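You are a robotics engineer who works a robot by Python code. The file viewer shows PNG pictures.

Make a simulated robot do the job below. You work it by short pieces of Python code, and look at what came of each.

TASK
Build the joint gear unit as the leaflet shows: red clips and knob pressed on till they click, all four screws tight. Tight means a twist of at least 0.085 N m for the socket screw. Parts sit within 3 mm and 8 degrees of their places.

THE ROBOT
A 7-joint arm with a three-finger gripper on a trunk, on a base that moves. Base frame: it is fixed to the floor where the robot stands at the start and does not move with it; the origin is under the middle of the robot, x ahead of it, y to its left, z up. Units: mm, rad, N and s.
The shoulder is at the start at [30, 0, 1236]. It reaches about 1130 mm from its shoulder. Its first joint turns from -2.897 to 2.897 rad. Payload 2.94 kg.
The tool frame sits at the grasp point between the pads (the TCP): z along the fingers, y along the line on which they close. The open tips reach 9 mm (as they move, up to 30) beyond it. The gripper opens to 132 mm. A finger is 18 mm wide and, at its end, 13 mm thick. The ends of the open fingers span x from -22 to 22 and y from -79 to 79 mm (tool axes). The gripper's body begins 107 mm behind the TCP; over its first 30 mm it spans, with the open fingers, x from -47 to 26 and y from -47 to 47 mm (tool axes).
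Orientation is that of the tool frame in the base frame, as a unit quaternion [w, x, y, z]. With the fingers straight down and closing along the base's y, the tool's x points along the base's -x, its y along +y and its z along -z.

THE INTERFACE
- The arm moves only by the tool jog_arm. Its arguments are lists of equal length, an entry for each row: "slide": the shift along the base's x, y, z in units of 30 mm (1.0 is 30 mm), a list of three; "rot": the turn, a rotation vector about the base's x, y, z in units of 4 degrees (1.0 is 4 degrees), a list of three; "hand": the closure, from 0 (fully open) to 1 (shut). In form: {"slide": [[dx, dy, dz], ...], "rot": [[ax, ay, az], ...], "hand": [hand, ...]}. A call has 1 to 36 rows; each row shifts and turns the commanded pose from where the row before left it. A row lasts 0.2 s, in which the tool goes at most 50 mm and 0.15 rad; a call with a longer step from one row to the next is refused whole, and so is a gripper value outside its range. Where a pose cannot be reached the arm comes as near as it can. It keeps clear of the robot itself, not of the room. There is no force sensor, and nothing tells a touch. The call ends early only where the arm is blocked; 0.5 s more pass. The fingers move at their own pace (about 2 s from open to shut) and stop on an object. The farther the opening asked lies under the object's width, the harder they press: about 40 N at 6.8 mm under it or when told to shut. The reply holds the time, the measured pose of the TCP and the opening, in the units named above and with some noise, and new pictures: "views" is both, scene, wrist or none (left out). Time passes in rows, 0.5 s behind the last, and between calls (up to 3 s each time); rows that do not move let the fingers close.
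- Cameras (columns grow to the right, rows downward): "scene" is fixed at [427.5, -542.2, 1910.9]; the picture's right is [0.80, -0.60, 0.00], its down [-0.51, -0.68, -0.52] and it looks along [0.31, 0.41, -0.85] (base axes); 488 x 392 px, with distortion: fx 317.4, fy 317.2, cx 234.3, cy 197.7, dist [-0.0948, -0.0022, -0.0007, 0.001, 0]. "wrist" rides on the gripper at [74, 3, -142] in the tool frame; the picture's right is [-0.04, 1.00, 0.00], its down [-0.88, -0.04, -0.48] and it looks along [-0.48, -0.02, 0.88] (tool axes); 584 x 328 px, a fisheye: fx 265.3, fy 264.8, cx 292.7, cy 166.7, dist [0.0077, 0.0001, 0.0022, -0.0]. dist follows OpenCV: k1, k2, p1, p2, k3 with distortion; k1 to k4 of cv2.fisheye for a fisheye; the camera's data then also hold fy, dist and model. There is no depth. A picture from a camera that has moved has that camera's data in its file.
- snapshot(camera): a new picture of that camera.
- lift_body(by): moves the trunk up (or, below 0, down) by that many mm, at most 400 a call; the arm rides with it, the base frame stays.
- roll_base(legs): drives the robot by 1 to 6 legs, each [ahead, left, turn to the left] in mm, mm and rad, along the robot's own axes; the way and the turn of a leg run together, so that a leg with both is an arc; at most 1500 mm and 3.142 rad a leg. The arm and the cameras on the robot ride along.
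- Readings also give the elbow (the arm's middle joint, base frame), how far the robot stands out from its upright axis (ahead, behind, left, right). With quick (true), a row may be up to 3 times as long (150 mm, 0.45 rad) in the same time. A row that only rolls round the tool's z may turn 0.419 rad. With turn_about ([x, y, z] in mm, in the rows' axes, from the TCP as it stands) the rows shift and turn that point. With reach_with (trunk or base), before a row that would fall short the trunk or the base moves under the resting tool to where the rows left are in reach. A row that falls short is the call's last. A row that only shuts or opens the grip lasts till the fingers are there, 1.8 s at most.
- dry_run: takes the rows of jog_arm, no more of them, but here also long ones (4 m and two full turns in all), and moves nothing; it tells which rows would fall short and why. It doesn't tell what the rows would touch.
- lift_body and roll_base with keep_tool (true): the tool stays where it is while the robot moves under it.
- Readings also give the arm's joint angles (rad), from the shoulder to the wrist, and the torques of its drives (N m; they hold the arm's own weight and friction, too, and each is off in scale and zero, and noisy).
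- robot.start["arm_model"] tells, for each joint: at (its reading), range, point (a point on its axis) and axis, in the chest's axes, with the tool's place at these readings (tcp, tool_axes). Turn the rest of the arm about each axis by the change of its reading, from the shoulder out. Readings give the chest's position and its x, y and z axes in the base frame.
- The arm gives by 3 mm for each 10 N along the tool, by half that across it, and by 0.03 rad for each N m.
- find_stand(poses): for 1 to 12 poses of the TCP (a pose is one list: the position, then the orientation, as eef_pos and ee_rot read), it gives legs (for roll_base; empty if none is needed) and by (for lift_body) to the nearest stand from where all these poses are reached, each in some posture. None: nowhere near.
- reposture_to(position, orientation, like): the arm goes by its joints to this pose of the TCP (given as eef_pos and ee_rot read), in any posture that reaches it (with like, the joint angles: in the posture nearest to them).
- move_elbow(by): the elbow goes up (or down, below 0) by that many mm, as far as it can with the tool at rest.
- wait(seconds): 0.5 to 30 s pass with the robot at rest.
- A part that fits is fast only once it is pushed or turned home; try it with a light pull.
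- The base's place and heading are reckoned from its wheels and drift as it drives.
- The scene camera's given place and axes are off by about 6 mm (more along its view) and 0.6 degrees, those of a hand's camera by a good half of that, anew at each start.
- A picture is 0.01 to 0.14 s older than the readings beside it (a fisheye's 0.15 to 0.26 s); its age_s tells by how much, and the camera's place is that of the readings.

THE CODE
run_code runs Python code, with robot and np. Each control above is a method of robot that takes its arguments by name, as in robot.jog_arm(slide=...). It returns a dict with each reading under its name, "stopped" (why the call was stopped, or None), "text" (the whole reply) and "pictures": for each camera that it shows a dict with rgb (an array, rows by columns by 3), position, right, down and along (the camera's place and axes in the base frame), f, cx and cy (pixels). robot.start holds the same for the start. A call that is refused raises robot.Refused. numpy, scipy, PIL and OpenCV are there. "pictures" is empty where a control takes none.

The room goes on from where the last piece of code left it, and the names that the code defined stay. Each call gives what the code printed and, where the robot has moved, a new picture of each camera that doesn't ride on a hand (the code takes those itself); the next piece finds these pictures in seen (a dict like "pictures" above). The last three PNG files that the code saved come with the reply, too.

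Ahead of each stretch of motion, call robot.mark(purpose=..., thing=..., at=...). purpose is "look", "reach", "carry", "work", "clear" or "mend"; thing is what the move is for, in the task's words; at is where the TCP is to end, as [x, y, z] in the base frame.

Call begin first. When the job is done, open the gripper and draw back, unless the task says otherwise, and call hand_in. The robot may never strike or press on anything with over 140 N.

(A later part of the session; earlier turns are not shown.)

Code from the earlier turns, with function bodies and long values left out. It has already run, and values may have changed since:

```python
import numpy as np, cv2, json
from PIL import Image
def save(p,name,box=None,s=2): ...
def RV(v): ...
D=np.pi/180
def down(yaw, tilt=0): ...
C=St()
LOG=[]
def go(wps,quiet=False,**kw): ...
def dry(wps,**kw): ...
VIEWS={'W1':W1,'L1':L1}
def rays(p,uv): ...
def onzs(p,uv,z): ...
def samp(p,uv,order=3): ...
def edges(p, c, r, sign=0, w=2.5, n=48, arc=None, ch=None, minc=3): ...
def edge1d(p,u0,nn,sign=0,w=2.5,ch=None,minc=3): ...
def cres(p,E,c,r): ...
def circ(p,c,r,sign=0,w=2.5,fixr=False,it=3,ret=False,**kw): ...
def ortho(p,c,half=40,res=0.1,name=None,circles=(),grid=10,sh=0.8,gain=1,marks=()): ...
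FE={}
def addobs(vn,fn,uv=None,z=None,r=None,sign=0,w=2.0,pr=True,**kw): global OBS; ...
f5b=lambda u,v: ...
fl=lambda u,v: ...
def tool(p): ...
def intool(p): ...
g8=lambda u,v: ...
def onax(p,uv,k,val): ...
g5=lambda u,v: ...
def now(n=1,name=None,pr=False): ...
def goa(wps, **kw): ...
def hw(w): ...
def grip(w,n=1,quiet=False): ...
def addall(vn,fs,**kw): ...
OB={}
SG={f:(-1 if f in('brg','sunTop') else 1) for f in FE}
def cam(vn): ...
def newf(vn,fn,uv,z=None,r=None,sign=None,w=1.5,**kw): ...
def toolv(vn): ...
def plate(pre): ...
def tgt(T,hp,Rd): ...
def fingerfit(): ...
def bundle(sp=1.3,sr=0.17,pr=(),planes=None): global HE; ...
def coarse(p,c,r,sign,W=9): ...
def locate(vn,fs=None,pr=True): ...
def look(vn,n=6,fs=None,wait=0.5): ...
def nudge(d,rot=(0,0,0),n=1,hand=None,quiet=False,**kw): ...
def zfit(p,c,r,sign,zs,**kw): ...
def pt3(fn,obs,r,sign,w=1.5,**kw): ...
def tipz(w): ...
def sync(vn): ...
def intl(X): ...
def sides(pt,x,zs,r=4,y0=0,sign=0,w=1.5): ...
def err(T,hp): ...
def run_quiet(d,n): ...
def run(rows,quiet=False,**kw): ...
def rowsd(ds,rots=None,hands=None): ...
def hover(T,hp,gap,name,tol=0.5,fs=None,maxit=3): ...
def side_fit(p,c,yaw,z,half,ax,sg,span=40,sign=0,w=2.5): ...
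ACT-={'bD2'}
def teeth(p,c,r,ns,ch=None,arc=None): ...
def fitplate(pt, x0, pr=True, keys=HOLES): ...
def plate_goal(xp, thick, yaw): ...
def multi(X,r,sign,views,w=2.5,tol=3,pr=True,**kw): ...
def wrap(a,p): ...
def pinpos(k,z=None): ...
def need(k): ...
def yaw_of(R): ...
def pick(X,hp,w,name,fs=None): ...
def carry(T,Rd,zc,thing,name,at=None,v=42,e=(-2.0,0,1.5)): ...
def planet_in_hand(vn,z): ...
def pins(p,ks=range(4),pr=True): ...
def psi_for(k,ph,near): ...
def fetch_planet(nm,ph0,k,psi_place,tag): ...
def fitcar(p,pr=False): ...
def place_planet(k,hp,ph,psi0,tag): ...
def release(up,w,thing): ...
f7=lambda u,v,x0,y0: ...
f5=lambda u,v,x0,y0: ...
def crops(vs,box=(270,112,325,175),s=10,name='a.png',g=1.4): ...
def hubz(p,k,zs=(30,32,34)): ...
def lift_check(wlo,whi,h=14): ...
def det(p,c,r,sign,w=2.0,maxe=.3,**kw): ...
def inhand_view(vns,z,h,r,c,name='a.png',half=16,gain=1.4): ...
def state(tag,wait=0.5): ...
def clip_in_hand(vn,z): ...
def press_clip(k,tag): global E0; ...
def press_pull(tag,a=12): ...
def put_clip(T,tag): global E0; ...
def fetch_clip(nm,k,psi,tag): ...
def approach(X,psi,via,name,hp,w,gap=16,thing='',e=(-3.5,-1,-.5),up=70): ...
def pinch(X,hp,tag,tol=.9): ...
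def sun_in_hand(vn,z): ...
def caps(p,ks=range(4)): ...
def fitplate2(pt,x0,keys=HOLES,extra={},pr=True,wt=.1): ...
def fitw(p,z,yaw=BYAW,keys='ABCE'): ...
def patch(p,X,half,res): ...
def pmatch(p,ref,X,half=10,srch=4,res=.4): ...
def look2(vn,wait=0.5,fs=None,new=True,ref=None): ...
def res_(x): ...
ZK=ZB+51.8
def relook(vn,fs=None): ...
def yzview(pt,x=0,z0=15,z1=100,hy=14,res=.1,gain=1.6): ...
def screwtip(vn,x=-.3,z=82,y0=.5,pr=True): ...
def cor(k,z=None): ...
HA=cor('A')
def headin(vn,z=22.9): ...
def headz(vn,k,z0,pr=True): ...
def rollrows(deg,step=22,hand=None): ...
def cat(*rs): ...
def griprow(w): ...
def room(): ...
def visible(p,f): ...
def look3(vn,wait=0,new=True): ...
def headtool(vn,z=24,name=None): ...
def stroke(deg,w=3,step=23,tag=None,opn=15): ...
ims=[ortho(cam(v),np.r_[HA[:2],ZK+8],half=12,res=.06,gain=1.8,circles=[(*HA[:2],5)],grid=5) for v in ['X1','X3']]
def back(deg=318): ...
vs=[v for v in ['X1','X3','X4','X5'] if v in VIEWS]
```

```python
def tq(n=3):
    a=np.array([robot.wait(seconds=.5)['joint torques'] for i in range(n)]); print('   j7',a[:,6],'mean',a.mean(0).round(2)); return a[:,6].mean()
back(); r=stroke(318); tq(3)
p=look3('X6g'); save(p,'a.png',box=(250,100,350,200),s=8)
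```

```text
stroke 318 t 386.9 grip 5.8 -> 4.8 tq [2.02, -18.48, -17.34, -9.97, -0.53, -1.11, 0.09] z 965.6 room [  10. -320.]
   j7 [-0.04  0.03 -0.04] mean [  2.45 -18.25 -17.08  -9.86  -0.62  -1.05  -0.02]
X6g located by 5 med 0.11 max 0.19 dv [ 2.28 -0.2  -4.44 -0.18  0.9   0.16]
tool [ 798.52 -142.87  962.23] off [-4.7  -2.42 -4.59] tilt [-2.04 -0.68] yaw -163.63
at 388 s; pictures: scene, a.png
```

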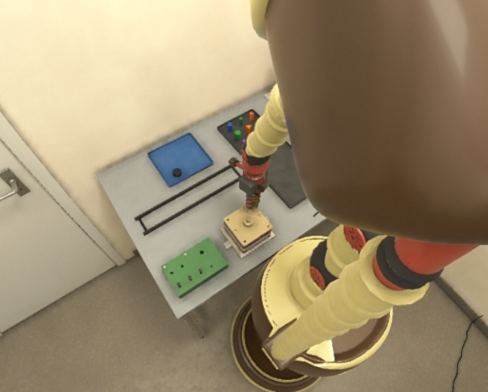

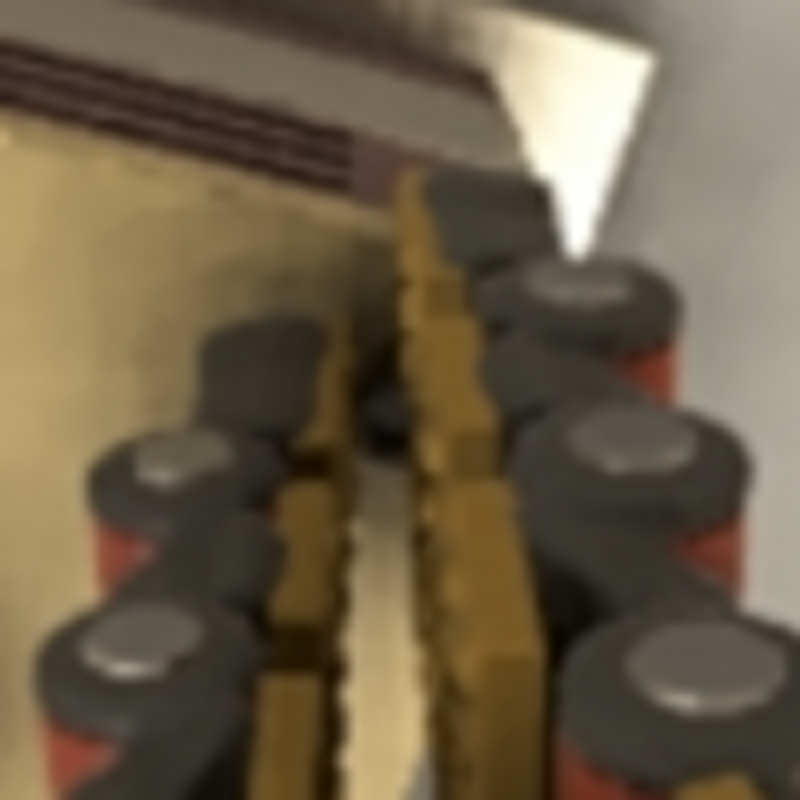

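```python
LM=['kB','kC','kE','dt1','dt2']
run(griprow(15)); p=look3('X6')
back(); r=stroke(318); tq(3)
Image.fromarray(np.hstack([headtool(v) for v in ['X3','X4','X5','X6']])).save('b.png')
```

```text
t 389.4 pos [799.8, -142.0, 966.8] err [-3.4 -1.5 -0. ] grip 15.2 tq [-0.57, -18.0, -14.87, -7.36, -0.03, -0.07, 0.05]  
X6 located by 3 med 0.08 max 0.11 dv [ 0.73 -0.08 -2.35 -0.01 -0.06 -0.17]
tool [ 800.54 -141.81  965.13] off [-2.69 -1.36 -1.69] tilt [-0.37 -0.46] yaw -163.89
stroke 318 t 397.6 grip 6.5 -> 3.2 tq [-0.64, -15.61, -13.83, -6.96, -0.09, -0.32, 0.06] z 969.3 room [  10. -320.]
   j7 [-0.05 -0.03  0.01] mean [ -0.38 -15.33 -13.61  -6.99  -0.01  -0.29  -0.02]
at 399 s; pictures: scene, b.png
```

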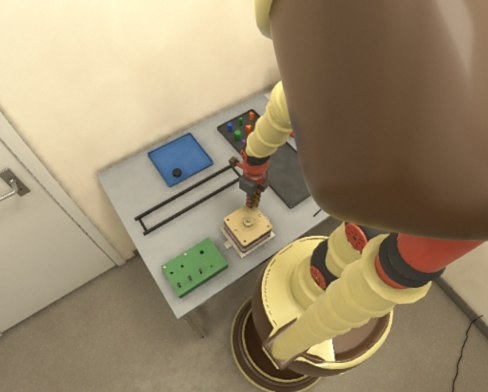

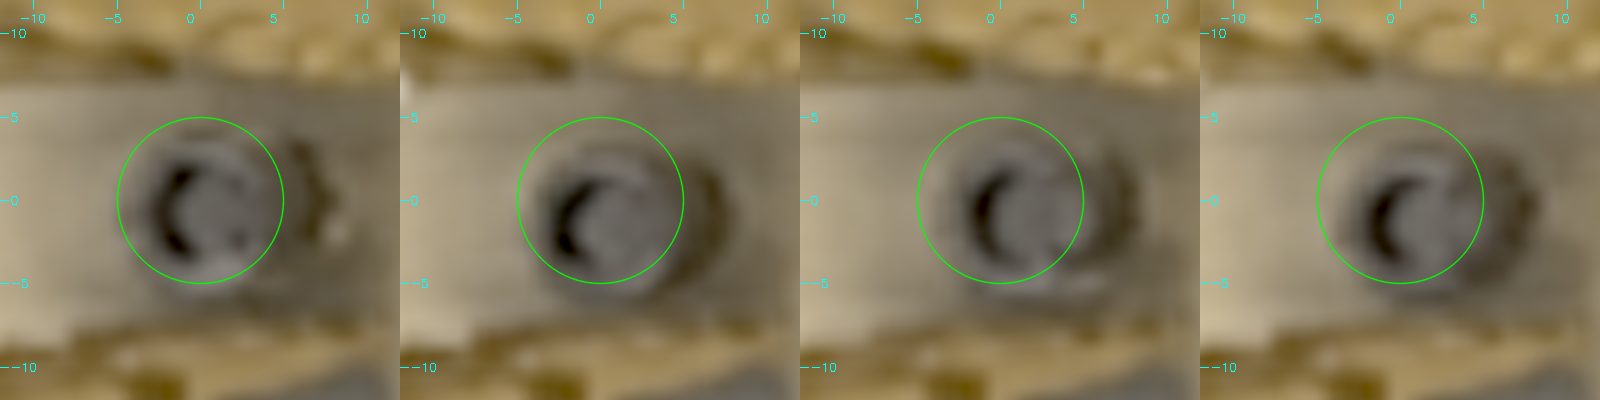

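```python
p=look3('X7g'); save(p,'a.png',box=(250,100,350,200),s=8)
robot.mark(purpose='work',thing='socket screw',at=list(cor('A',ZK+32)))
run(griprow(16)); p=look3('X7')
Image.fromarray(np.hstack([headtool(v) for v in ['X4','X5','X6','X7']])).save('b.png')
```

```text
X7g located by 3 med 0.1 max 0.15 dv [-0.32 -0.06 -2.63  0.07 -0.03 -0.16]
tool [ 799.69 -143.14  967.08] off [-3.53 -2.69  0.25] tilt [-0.44 -0.03] yaw -163.99
t 400.0 pos [799.1, -143.2, 967.7] err [-4.1 -2.7  0.9] grip 16.5 tq [-0.64, -15.65, -14.49, -8.21, 0.02, -0.55, 0.01]  
X7 located by 3 med 0.08 max 0.15 dv [ 1.09  0.41 -2.07  0.11 -0.06 -0.03]
tool [ 799.63 -142.85  966.49] off [-3.59 -2.4  -0.34] tilt [-0.41 -0.22] yaw -163.72
at 400 s; pictures: scene, a.png, b.png
```

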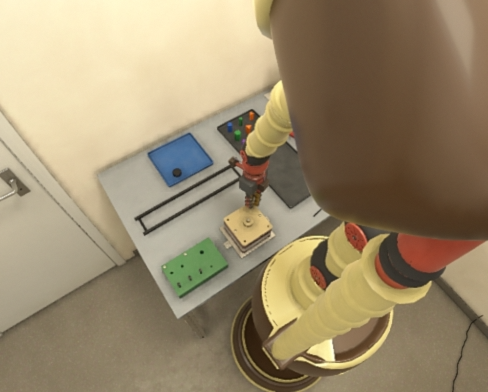

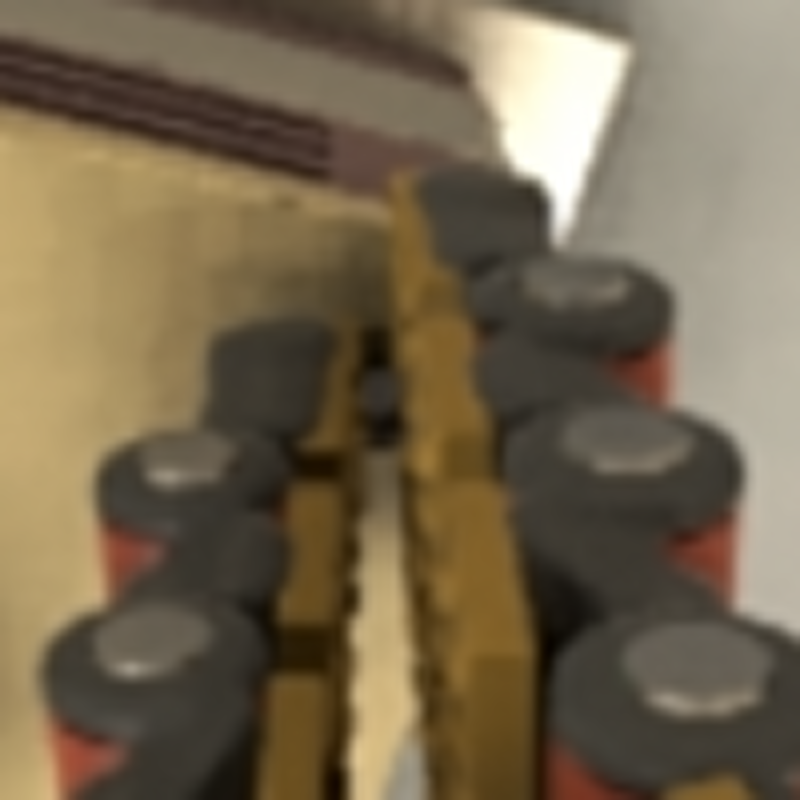

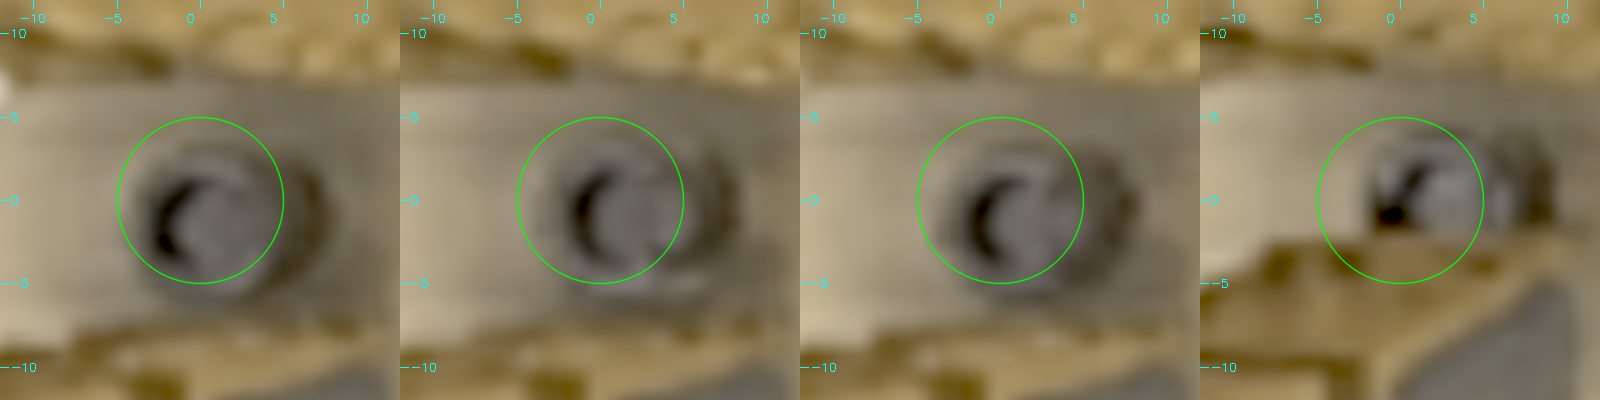

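```python
robot.mark(purpose='mend',thing='socket screw',at=list(cor('A',ZK+36)))
run(rowsd([[0,0,2],[0,0,2]])); p=look3('X8')
save(p,'a.png',box=(250,100,350,200),s=8)
Image.fromarray(np.hstack([headtool('X6',26),headtool('X7',27),headtool('X8',31)])).save('b.png')
```

```text
t 400.7 pos [799.7, -142.5, 969.1] err [-3.5 -2.  -1.7] grip 16.0 tq [-0.58, -16.96, -15.13, -7.73, -0.06, 0.0, -0.09]  
X8 located by 3 med 0.08 max 0.1 dv [-0.05 -0.53 -2.2   0.03 -0.03 -0.17]
tool [ 799.55 -142.67  968.8 ] off [-3.67 -2.22 -2.02] tilt [-0.27 -0.15] yaw -163.54
at 401 s; pictures: scene, a.png, b.png
```

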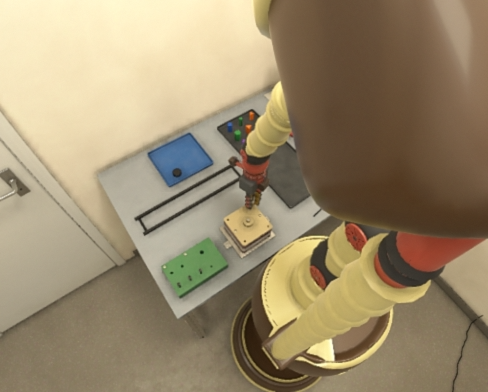

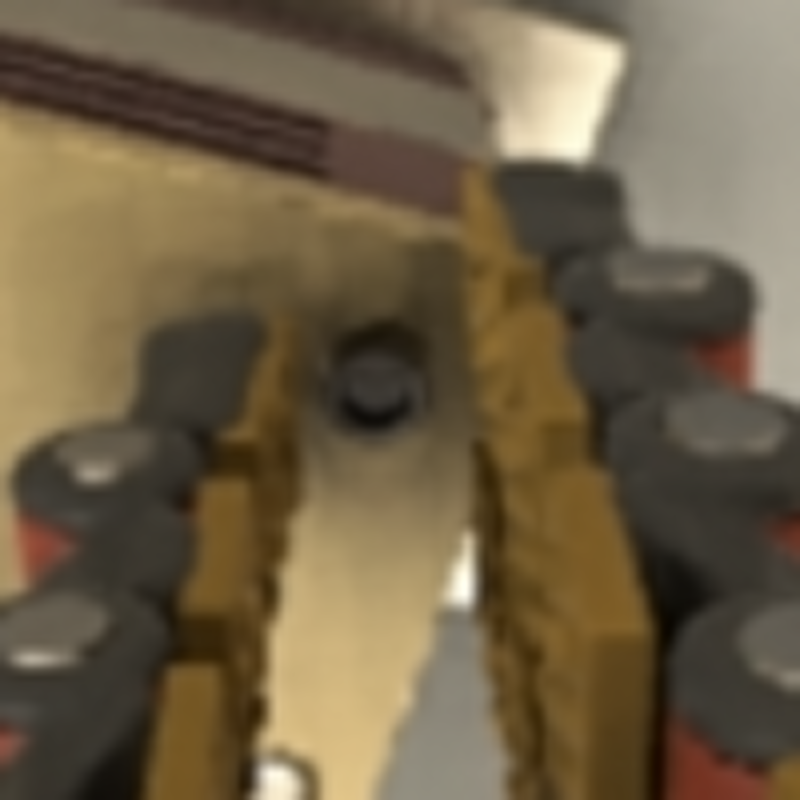

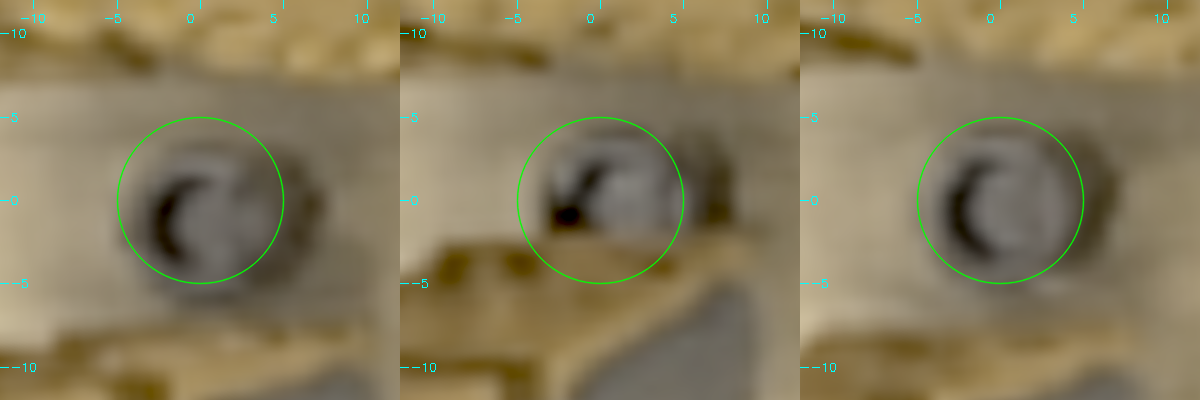

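```python
robot.mark(purpose='work',thing='socket screw',at=list(cor('A',ZK+30)))
back(251); p=look3('X9',wait=.5)
ims=[ortho(cam(v),np.r_[HA[:2],ZK+5],half=12,res=.06,gain=1.8,circles=[(*HA[:2],5)],grid=5) for v in ['X6','X8','X9']]
Image.fromarray(np.hstack(ims)).save('b.png'); save(p,'a.png',box=(250,100,350,200),s=8)
```

```text
X9 located by 4 med 0.08 max 1.22 dv [-0.76  0.06 -1.58  0.1  -0.23  0.  ]
tool [ 799.14 -142.79  969.4 ] off [-4.08 -2.34 -1.43] tilt [-0.01 -0.2 ] yaw 87.34
at 404 s; pictures: scene, b.png, a.png
```

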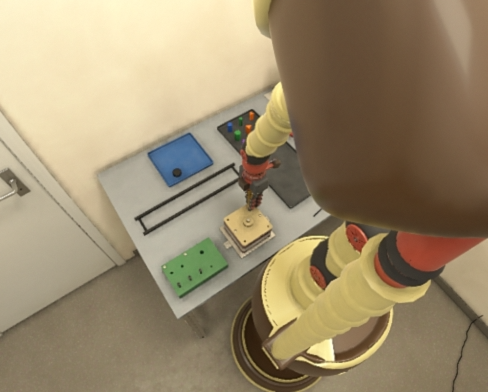

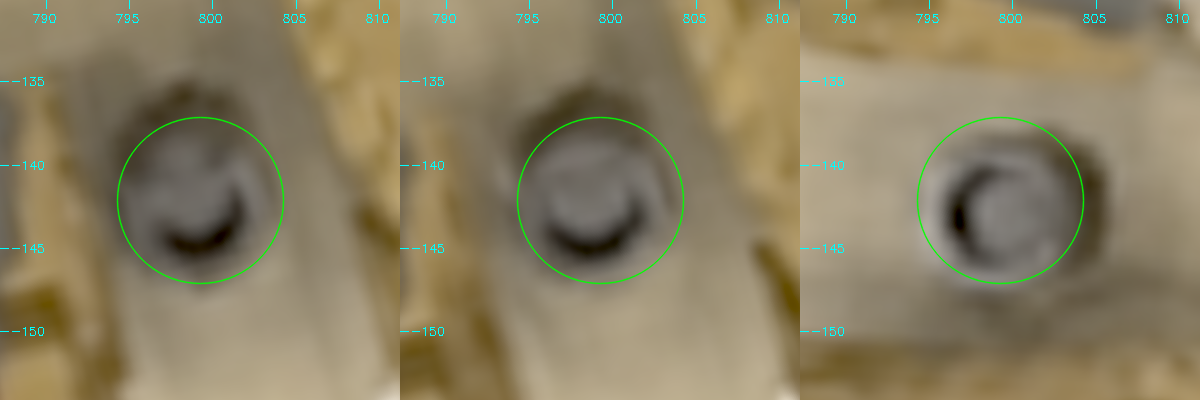

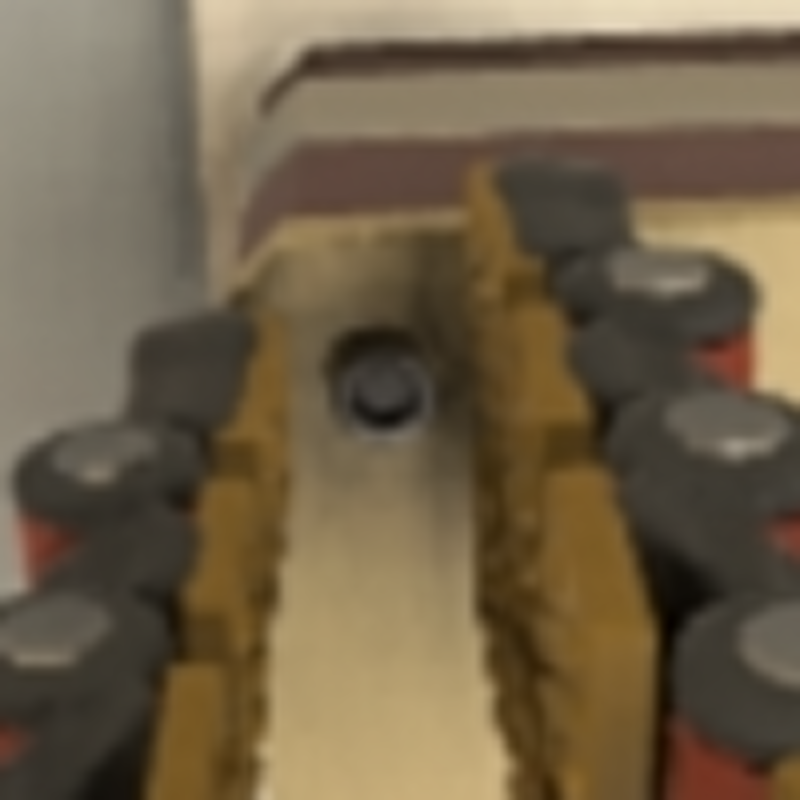

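```python
SA=np.array([799.1,-142.8,ZK+4.5])
d=SA-C.Ra@np.array([6.4,0,0])-C.P; print(d)
r=run(rowsd([[d[0],d[1],-2],[0,0,-2.8]])); p=look3('Y0',wait=.5); print(intl(SA).round(2), tq(1))
Image.fromarray(headtool('Y0',intl(SA)[2])).save('b.png'); save(p,'a.png',box=(250,100,350,200),s=8)
```

```text
[ -6.43250414   0.28443745 -31.27200575]
t 405.0 pos [793.0, -141.6, 965.6] err [-3.8 -1.4 -0.4] grip 16.0 tq [-0.01, -17.2, -15.35, -7.2, 0.08, 0.03, -0.03]  
Y0 located by 4 med 0.16 max 1.0 dv [-1.11 -1.36 -2.63 -0.17 -0.03 -0.28]
tool [ 792.73 -143.02  964.24] off [-4.05 -2.85 -1.78] tilt [-0.16 -0.41] yaw 87.12
   j7 [-0.02] mean [ -0.67 -17.18 -15.17  -7.25   0.05   0.05  -0.02]
[ 6.41 -0.73 26.1 ] -0.02
at 406 s; pictures: scene, b.png, a.png
```

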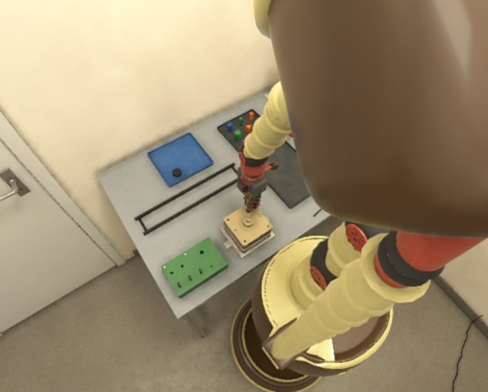

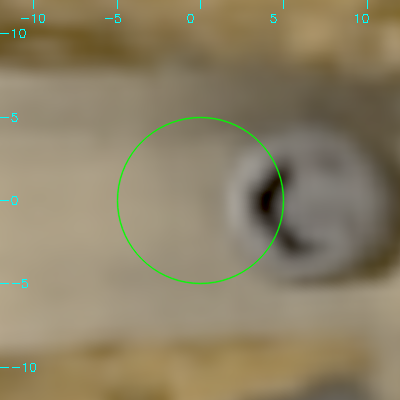

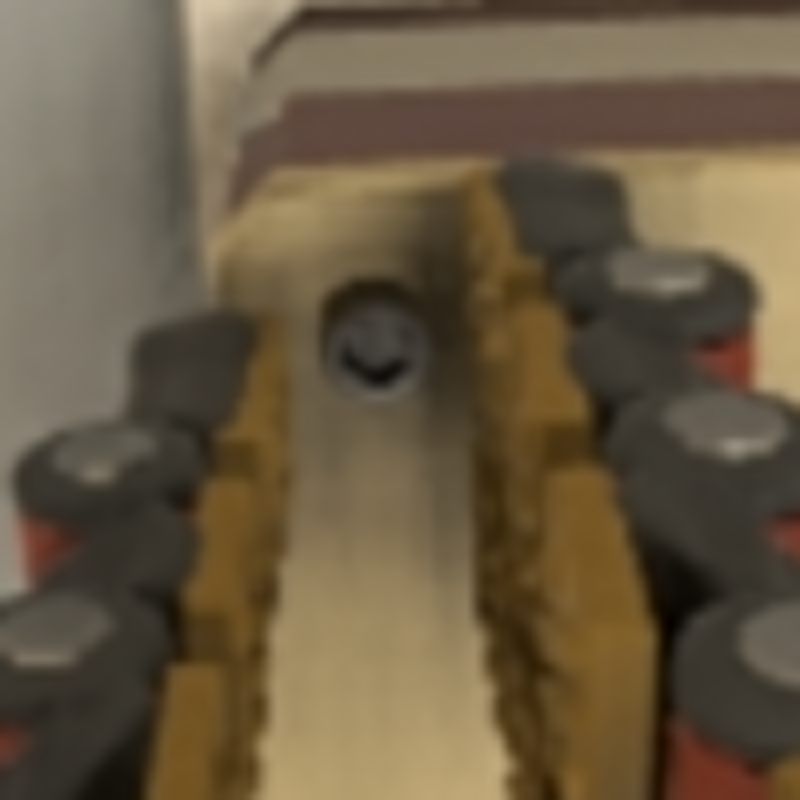

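```python
r=run(rowsd([[0,0,-1.2]])); p=look3('Y1',wait=.5); print(intl(SA).round(2), tq(1))
```

```text
t 406.6 pos [793.1, -141.1, 965.7] err [-3.7 -0.9  0.9] grip 16.0 tq [-0.11, -16.61, -14.75, -7.43, 0.06, 0.03, -0.09]  
Y1 located by 4 med 0.1 max 0.94 dv [-1.15 -0.95 -1.25 -0.12 -0.22 -0.13]
tool [ 792.76 -142.44  963.56] off [-4.03 -2.28 -1.27] tilt [ 0.03 -0.37] yaw 87.29
   j7 [-0.07] mean [ -0.14 -16.89 -15.07  -6.79   0.04   0.09  -0.07]
[ 6.33 -0.11 25.44] -0.07
at 408 s; pictures: scene
```

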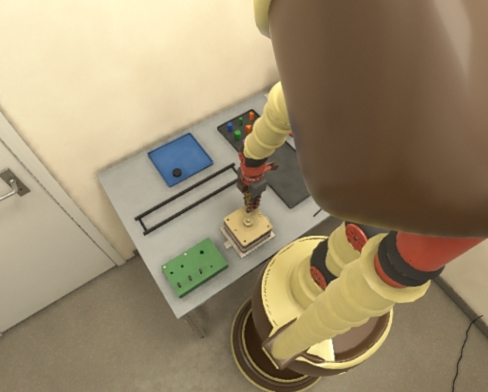

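```python
def orbitrows(deg,off,step=8):
    n=int(np.ceil(abs(deg)/step-1e-6)); z=C.R[:,2]; v=C.R@np.array([off[0],off[1],0.]); Q=RV(z*deg/n*D); sl=[]
    for i in range(n): v2=Q@v; sl.append(((v-v2)/30).tolist()); v=v2
    return dict(slide=sl,rot=[(z*deg/n/4).tolist()]*n,hand=[C.h]*n)
grip(0); tq(2)
r=run(orbitrows(24,[6.4,0])); tq(3)
p=look3('Y2'); save(p,'a.png',box=(250,100,350,200),s=8)
```

```text
t 409.0 pos [794.0, -142.6, 965.1] err [-2.8 -2.4  0.3] grip 9.2 tq [0.56, -17.1, -16.5, -8.15, -0.05, 0.04, -0.06]  
   j7 [ 0.01 -0.04] mean [ -0.41 -17.37 -16.55  -8.5   -0.07  -0.3   -0.02]
t 411.0 pos [793.4, -139.5, 965.1] err [-4.1 -1.9  0.3] grip 8.4 tq [-0.06, -17.07, -15.92, -8.23, 0.28, -0.46, 0.04]  
   j7 [-0.01 -0.03 -0.09] mean [ -0.42 -16.91 -15.38  -7.78   0.09  -0.39  -0.04]
Y2 located by 4 med 0.16 max 1.32 dv [-1.31 -1.98 -0.31 -0.09 -0.35 -0.11]
tool [ 793.36 -140.47  963.45] off [-4.09 -2.88 -1.36] tilt [ 0.05 -0.09] yaw 63.33
at 413 s; pictures: scene, a.png
```

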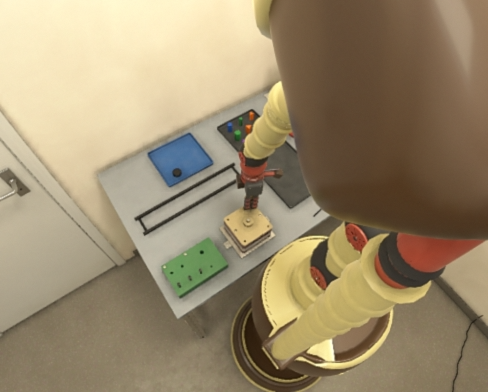

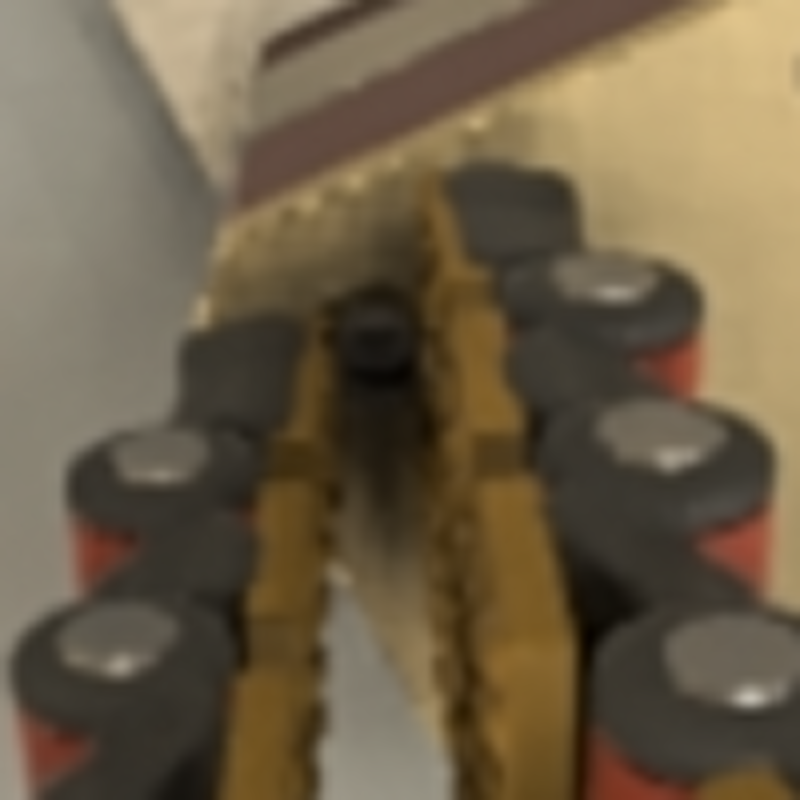

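```python
def headt(vn,z=25.6,c=(6.4,0),gain=2.2,half=9):
    pt=intool(VIEWS[vn]); im=ortho(pt,[c[0],c[1],z],half=half,res=half/200,gain=1,grid=5,sh=1.0).astype(float)
    g=im[100:300,100:300]; lo,hi=np.percentile(g,1),np.percentile(g,97); return np.clip((im-lo)/(hi-lo)*220+10,0,255).astype(np.uint8)
now(16,'Y2b')
Image.fromarray(np.hstack([headt('Y0',26.1),headt('Y1'),headt('Y2b')])).save('b.png'); print(intl(SA))
```

```text
[ 6.88284335  1.47589455 26.08996718]
at 413 s; pictures: b.png
```

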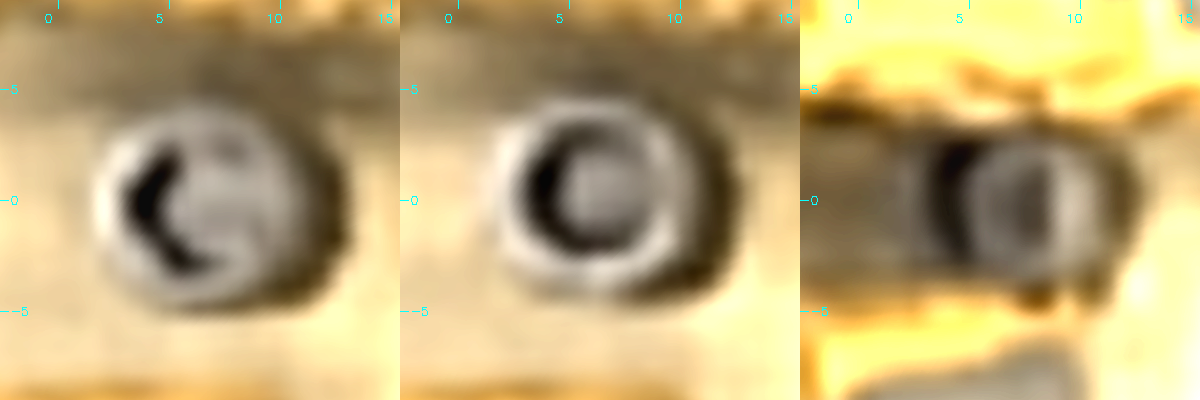

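```python
for i in range(4):
    r=run(orbitrows(48,[6.6,0])); m=tq(1); j=(r['joint torques'][6]+m)/2
    if j>.05 or r['grip_width']<7.6: break
tq(2); print(room())
p=look3('Y3'); save(p,'a.png',box=(250,100,350,200),s=8)
```

```text
t 414.4 pos [798.0, -138.0, 964.4] err [-3.6 -3.8 -0.4] grip 9.3 tq [-0.66, -17.86, -17.36, -10.32, 0.08, -1.6, 0.17]  
   j7 [0.09] mean [ -0.24 -17.79 -17.31 -10.47   0.31  -1.6    0.09]
   j7 [0.01 0.12] mean [ -0.54 -18.1  -17.55 -10.34   0.24  -1.52   0.06]
[ 189.99280487 -139.97358935]
Y3 located by 4 med 0.12 max 0.46 dv [-0.47 -1.19 -1.3  -0.04  0.06 -0.11]
tool [ 797.4  -137.83  962.73] off [-4.19 -3.66 -2.05] tilt [-0.14 -0.65] yaw 15.12
at 416 s; pictures: scene, a.png
```

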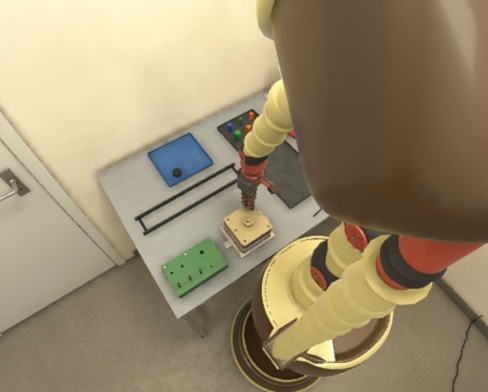

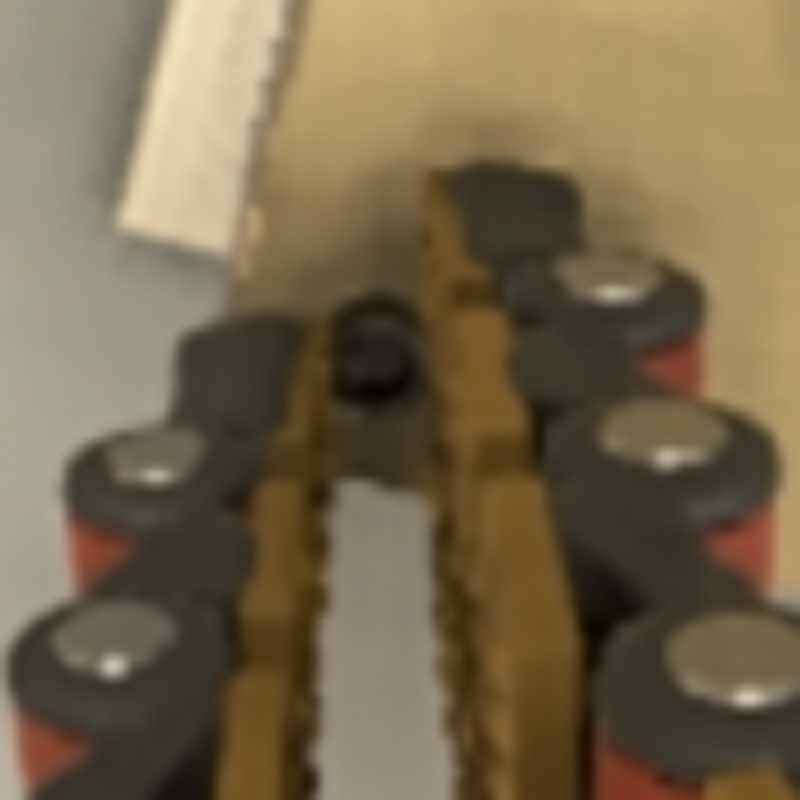

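```python
idle=[r_['joint torques'][6] for _,_,r_ in LOG if r_['grip_width']>14 and not 120<r_['grip_width']<126]
print(len(idle),np.mean(idle),np.std(idle))
tq(6)
r=run(orbitrows(16,[6.0,0])); tq(6)
p=look3('Y4'); save(p,'a.png',box=(250,100,350,200),s=8)
```

```text
122 -0.023524590163934423 0.04892151846676808
   j7 [ 0.03  0.07  0.06  0.    0.08 -0.01] mean [ -0.71 -18.18 -17.38 -10.62   0.24  -1.67   0.04]
t 419.9 pos [800.3, -137.8, 965.3] err [-2.9 -3.8  0.5] grip 9.7 tq [0.29, -18.7, -17.99, -11.47, 0.05, -2.25, 0.08]  
   j7 [0.09 0.13 0.05 0.06 0.02 0.12] mean [  0.02 -18.51 -18.01 -11.79   0.02  -2.25   0.08]
Y4 located by 4 med 0.15 max 0.64 dv [-0.1   0.99 -2.68 -0.25 -0.02 -0.06]
tool [ 798.89 -138.44  962.91] off [-4.36 -4.49 -1.86] tilt [-0.1  -1.17] yaw -0.57
at 423 s; pictures: scene, a.png
```

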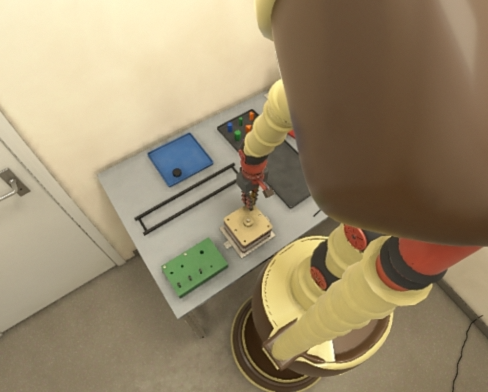

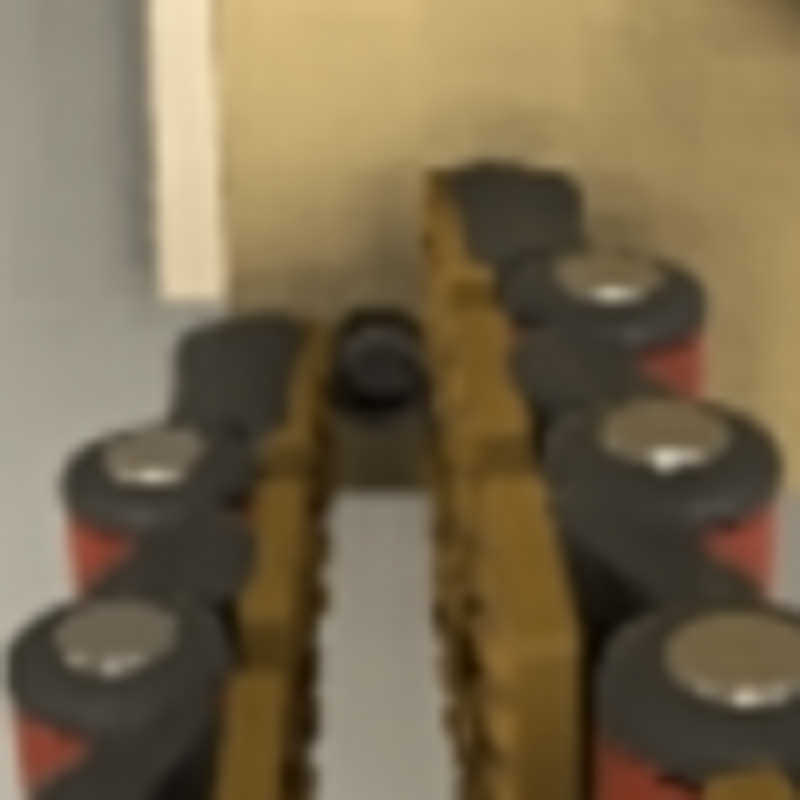

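```python
run(griprow(14),quiet=True)
r=run(orbitrows(28,[6.3,0]),quiet=True); p=look3('Y5',wait=.5); print(intl(SA).round(2))
Image.fromarray(headt('Y5',intl(SA)[2])).save('b.png')
x_=intl(SA)
if abs(x_[0]-6.4)<1.1:
    grip(0); tq(2)
    for i in range(3):
        r=run(orbitrows(4,[6.4,0])); tq(3)
```

```text
Y5 located by 3 med 0.1 max 0.86 dv [-1.71  0.9  -1.88 -0.08  0.   -0.36]
tool [ 802.49 -136.12  962.92] off [-3.71 -1.41 -1.83] tilt [-0.28 -0.46] yaw -29.03
[ 7.26 -0.28 24.87]
t 426.9 pos [802.0, -136.6, 964.5] err [-4.2 -1.9 -0.3] grip 8.3 tq [-0.26, -17.68, -16.35, -8.68, 0.03, -0.2, -0.11]  
   j7 [-0.03 -0.06] mean [ -0.4  -18.27 -16.86  -9.     0.    -0.35  -0.04]
t 428.7 pos [802.3, -136.7, 964.7] err [-4.3 -1.8 -0.1] grip 8.3 tq [-0.5, -17.42, -15.83, -8.94, 0.08, -0.68, 0.03]  
   j7 [ 0.06  0.06 -0.06] mean [ -0.17 -17.43 -16.18  -8.76   0.12  -0.76   0.02]
t 430.8 pos [804.0, -136.3, 964.6] err [-3.  -1.1 -0.2] grip 8.9 tq [-0.03, -17.1, -16.17, -9.25, 0.15, -0.65, 0.02]  
   j7 [ 0.12  0.04 -0.07] mean [ -0.55 -17.56 -16.28  -9.09   0.17  -0.72   0.03]
t 432.9 pos [804.8, -136.1, 963.6] err [-2.5 -0.6 -1.2] grip 8.9 tq [-1.0, -16.7, -15.32, -7.73, 0.46, -0.08, 0.14]  
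   j7 [0.1  0.08 0.13] mean [ -0.85 -16.65 -14.59  -6.55   0.18   0.25   0.1 ]
at 434 s; pictures: scene, b.png
```

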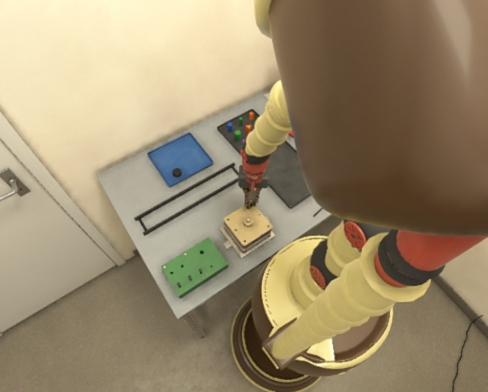

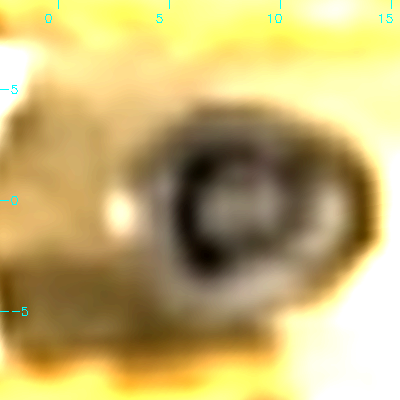

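```python
for i in range(3):
    r=run(orbitrows(4,[6.8,0])); tq(4)
p=look3('Y6'); save(p,'a.png',box=(250,100,350,200),s=8)
```

```text
t 435.0 pos [805.1, -136.6, 963.7] err [-2.6 -0.8 -1. ] grip 8.9 tq [-0.85, -16.34, -14.19, -6.39, 0.37, 0.37, 0.13]  
   j7 [0.19 0.06 0.14 0.02] mean [ -1.02 -16.17 -14.45  -6.45   0.3    0.37   0.1 ]
t 437.6 pos [804.7, -137.3, 964.8] err [-3.3 -1.2  0.1] grip 8.9 tq [-0.5, -17.0, -14.15, -6.02, 0.51, 0.44, 0.24]  
   j7 [0.11 0.16 0.13 0.1 ] mean [ -1.18 -16.24 -14.41  -6.36   0.31   0.42   0.12]
t 440.2 pos [805.2, -137.5, 964.9] err [-3.1 -1.   0.2] grip 8.9 tq [-0.73, -16.48, -14.25, -5.84, 0.47, 0.42, 0.16]  
   j7 [0.19 0.1  0.13 0.08] mean [ -1.18 -16.05 -14.4   -6.24   0.31   0.46   0.12]
Y6 located by 3 med 0.32 max 0.69 dv [-0.91  0.35 -2.71 -0.23 -0.13 -0.02]
tool [ 804.93 -138.14  963.52] off [-3.35 -1.64 -1.23] tilt [ 0.05 -0.42] yaw -52.26
at 442 s; pictures: scene, a.png
```

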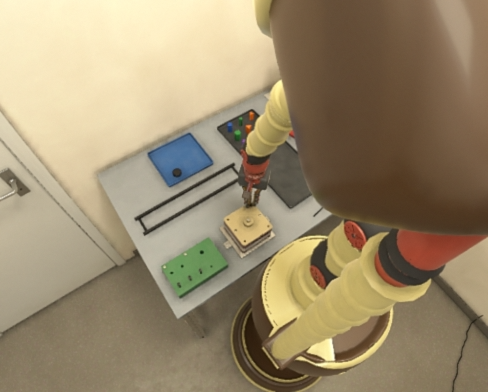

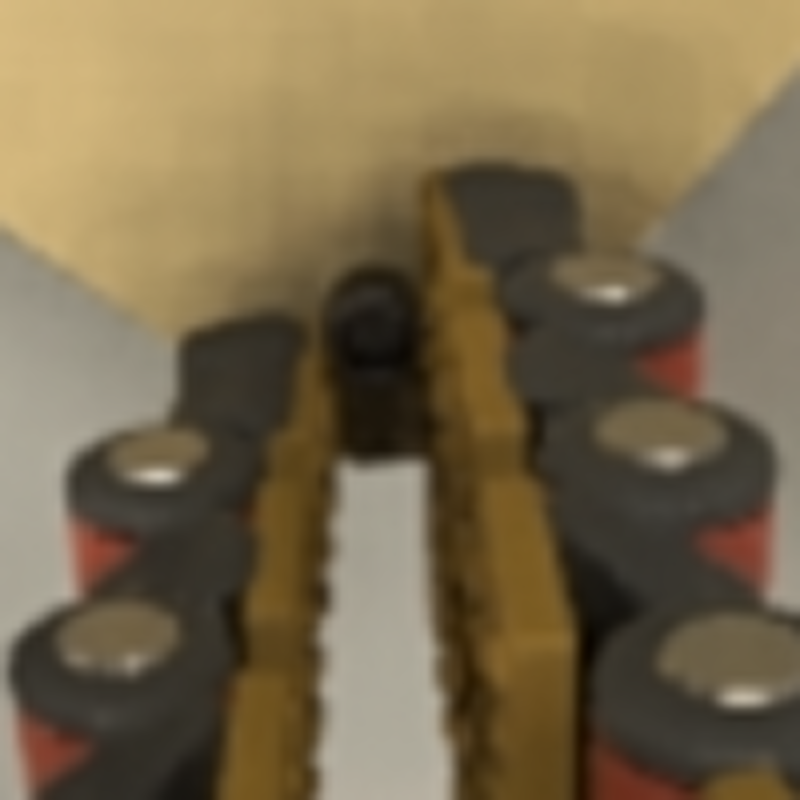

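```python
ACT.discard('kA')
robot.mark(purpose='clear',thing='socket screw',at=[800,-140,1000])
run(griprow(20),quiet=True)
FE['sc2'][:3]=[526.8,-226.2,925.0]; FE['sc3']=np.r_[486.9,-224.6,925.0,2.9]; FE['sc4']=np.r_[446.9,-223.1,925.0,2.9]; SG['sc3']=SG['sc4']=1
X2=FE['sc2'][:3].copy(); hp=np.array([0,1.3,23.0]); Rd=down(87.8); T=tgt(X2,hp,Rd)
C.eR=np.eye(3); e=np.array([-3.6,-1.6,.5])
P0=C.p.copy(); print(yaw_of(C.R), C.R[:,2])
robot.mark(purpose='reach',thing='socket screw',at=list(T))
go([(P0+[0,0,45],C.R),(np.array([680,-185,1015]),down(20)),(T-e+[10,3,55],Rd),(T-e+[0,0,14],Rd)],v=42,w=.145,blend=30,hand=hw(22))
FB=['ghole','stud1','gh1','sc2','sc3']
p=look('Z0',fs=FB); err(X2,hp); save(p,'b.png',box=(250,100,350,200),s=8)
```

```text
-52.46269337975092 [-0.00580499 -0.00299493 -0.99997867]
t 447.6 pos [527.3, -224.1, 961.1] err [-3.1 -0.8 -0.4] grip 21.7 tq [-0.38, -16.37, -14.95, -6.62, 0.08, -0.07, -0.05]  
Z0 located by 5 med 0.07 max 0.99 dv [-1.02 -1.14 -1.67  0.32 -0.08  0.03]
tool [ 525.85 -225.04  959.13] off [-4.6  -1.74 -2.37] tilt [0.12 0.63] yaw 88.03
  err [-0.95  0.12 11.11] tool axes [ -0.93  -0.21 -11.11]
at 448 s; pictures: scene, b.png
```

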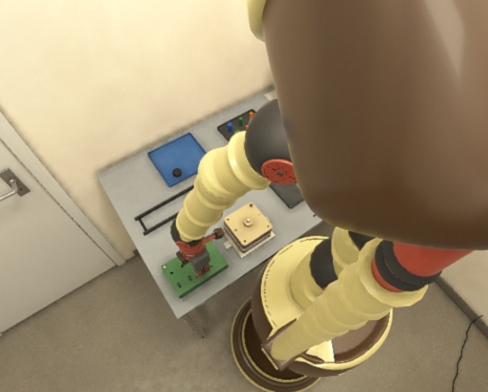

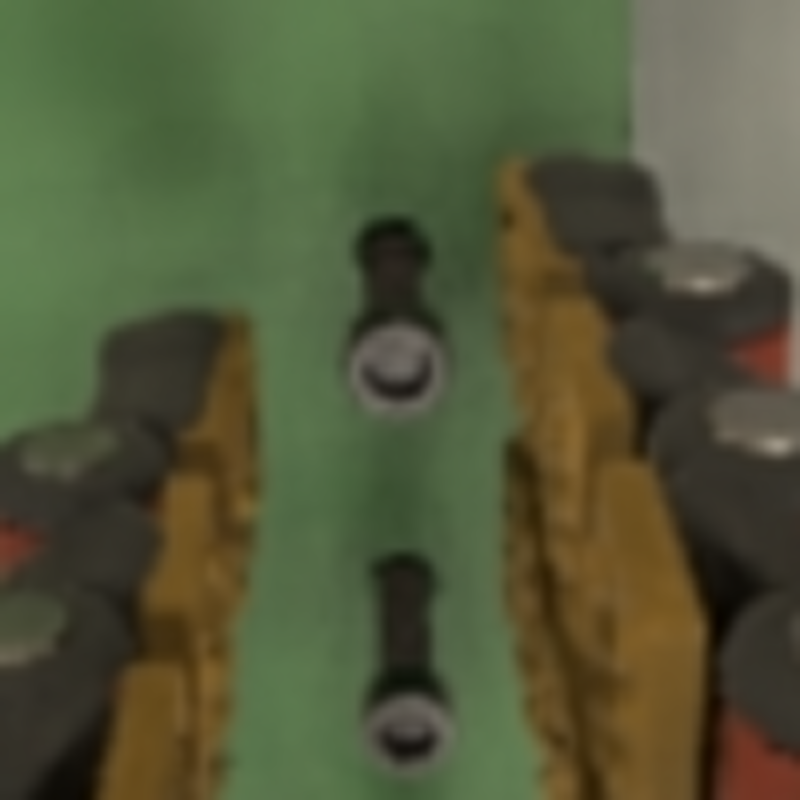

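```python
run(rowsd([[.5,0,-8],[0,0,-4.3]],rots=[[-.3,0,0],[0,0,0]]))
p=look('Z1',fs=FB); x_=intl(X2); print(x_.round(2), tool(VIEWS['Z1'])[0].round(2)); pt=intool(VIEWS['Z1'])
c_=circ(pt,[0,1,22.7],3,1,w=2.5); print(c_)
save(p,'b.png',box=(250,100,350,200),s=8)
```

```text
t 448.9 pos [528.5, -224.1, 948.2] err [-2.4 -0.8 -1. ] grip 21.7 tq [0.22, -16.58, -14.83, -6.88, 0.12, 0.0, -0.09]  
Z1 located by 4 med 0.47 max 0.9 dv [ 0.41  0.56 -0.14  0.07 -0.22  0.5 ]
tool [ 527.08 -224.28  948.79] off [-3.87 -0.98 -0.41] tilt [ 0.02 -0.26] yaw 88.57
[-0.24  1.82 23.8 ] [ 526.14 -224.33  949.24]
(array([ 0.30794166,  1.26692604, 22.7       ]), np.float64(3.0152109278441457), 0.23, 48)
at 449 s; pictures: scene, b.png
```

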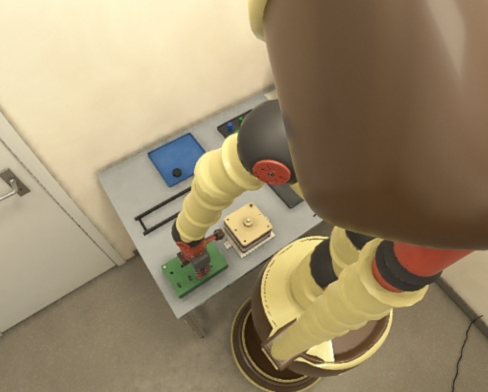

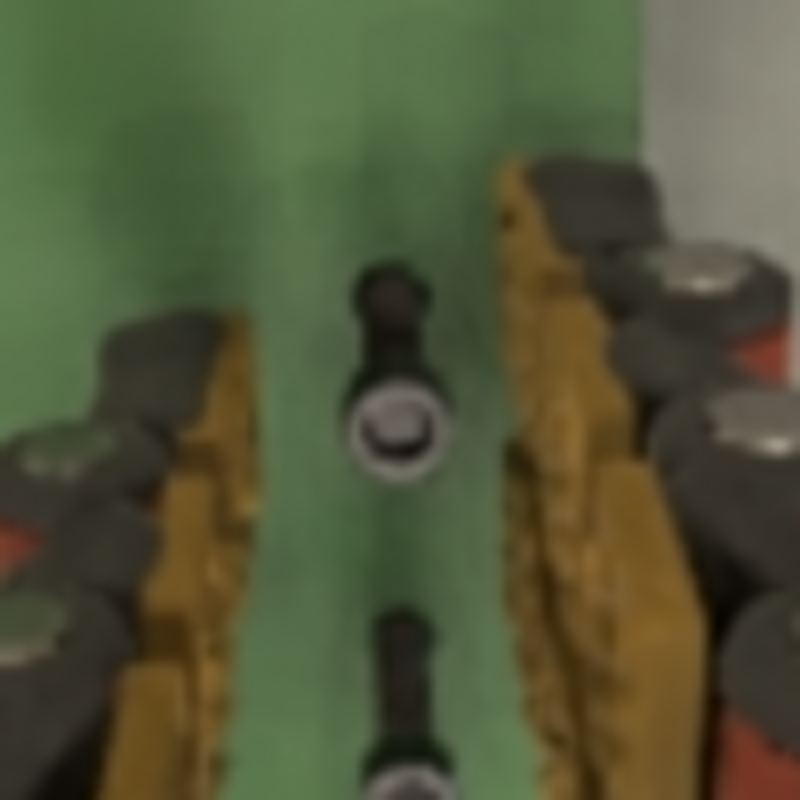

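```python
grip(3); ACT.discard('sc2'); FB=['ghole','stud1','gh1','sc3']
robot.mark(purpose='carry',thing='socket screw',at=list(cor('E',ZK+32)))
r=run(rowsd([[0,0,2],[0,0,5],[0,0,9],[0,0,13],[0,0,16],[0,0,14]]))
p=look('Z2',fs=FB); pt=intool(VIEWS['Z2']); print(circ(pt,[-.7,1.4,22.9],3,1,w=2))
screwtip('Z2',z=86.5); screwtip('W4',z=86.5)
save(p,'b.png',box=(250,90,350,190),s=8)
```

```text
t 451.1 pos [528.3, -224.6, 948.5] err [-2.6 -1.3 -0.7] grip 6.9 tq [-0.67, -16.44, -13.99, -6.34, 0.07, 0.25, -0.02]  
t 452.7 pos [526.9, -224.7, 1008.6] err [-4.  -1.4  0.4] grip 5.0 tq [-0.27, -14.41, -14.62, -8.66, 0.03, 0.16, 0.0]  
Z2 located by 3 med 0.17 max 0.52 dv [-0.34  0.25 -0.44 -0.08 -0.14 -0.04]
tool [ 526.07 -223.84 1007.88] off [-4.88 -0.54 -0.32] tilt [ 0.1  -0.49] yaw 87.99
(array([ 0.65694433,  1.14203992, 22.9       ]), np.float64(2.847248159698799), 0.45, 47)
flank [np.float64(-1.86), np.float64(-1.76), np.float64(-1.75)] tip (array([-0.48601808,  0.75488288, 86.5       ]), 2.6, 0.07, 22)
flank [np.float64(-1.86), np.float64(-1.93), np.float64(-2.01)] tip (array([-0.00416114,  0.46871426, 86.5       ]), 2.6, 0.09, 22)
at 453 s; pictures: scene, b.png
```

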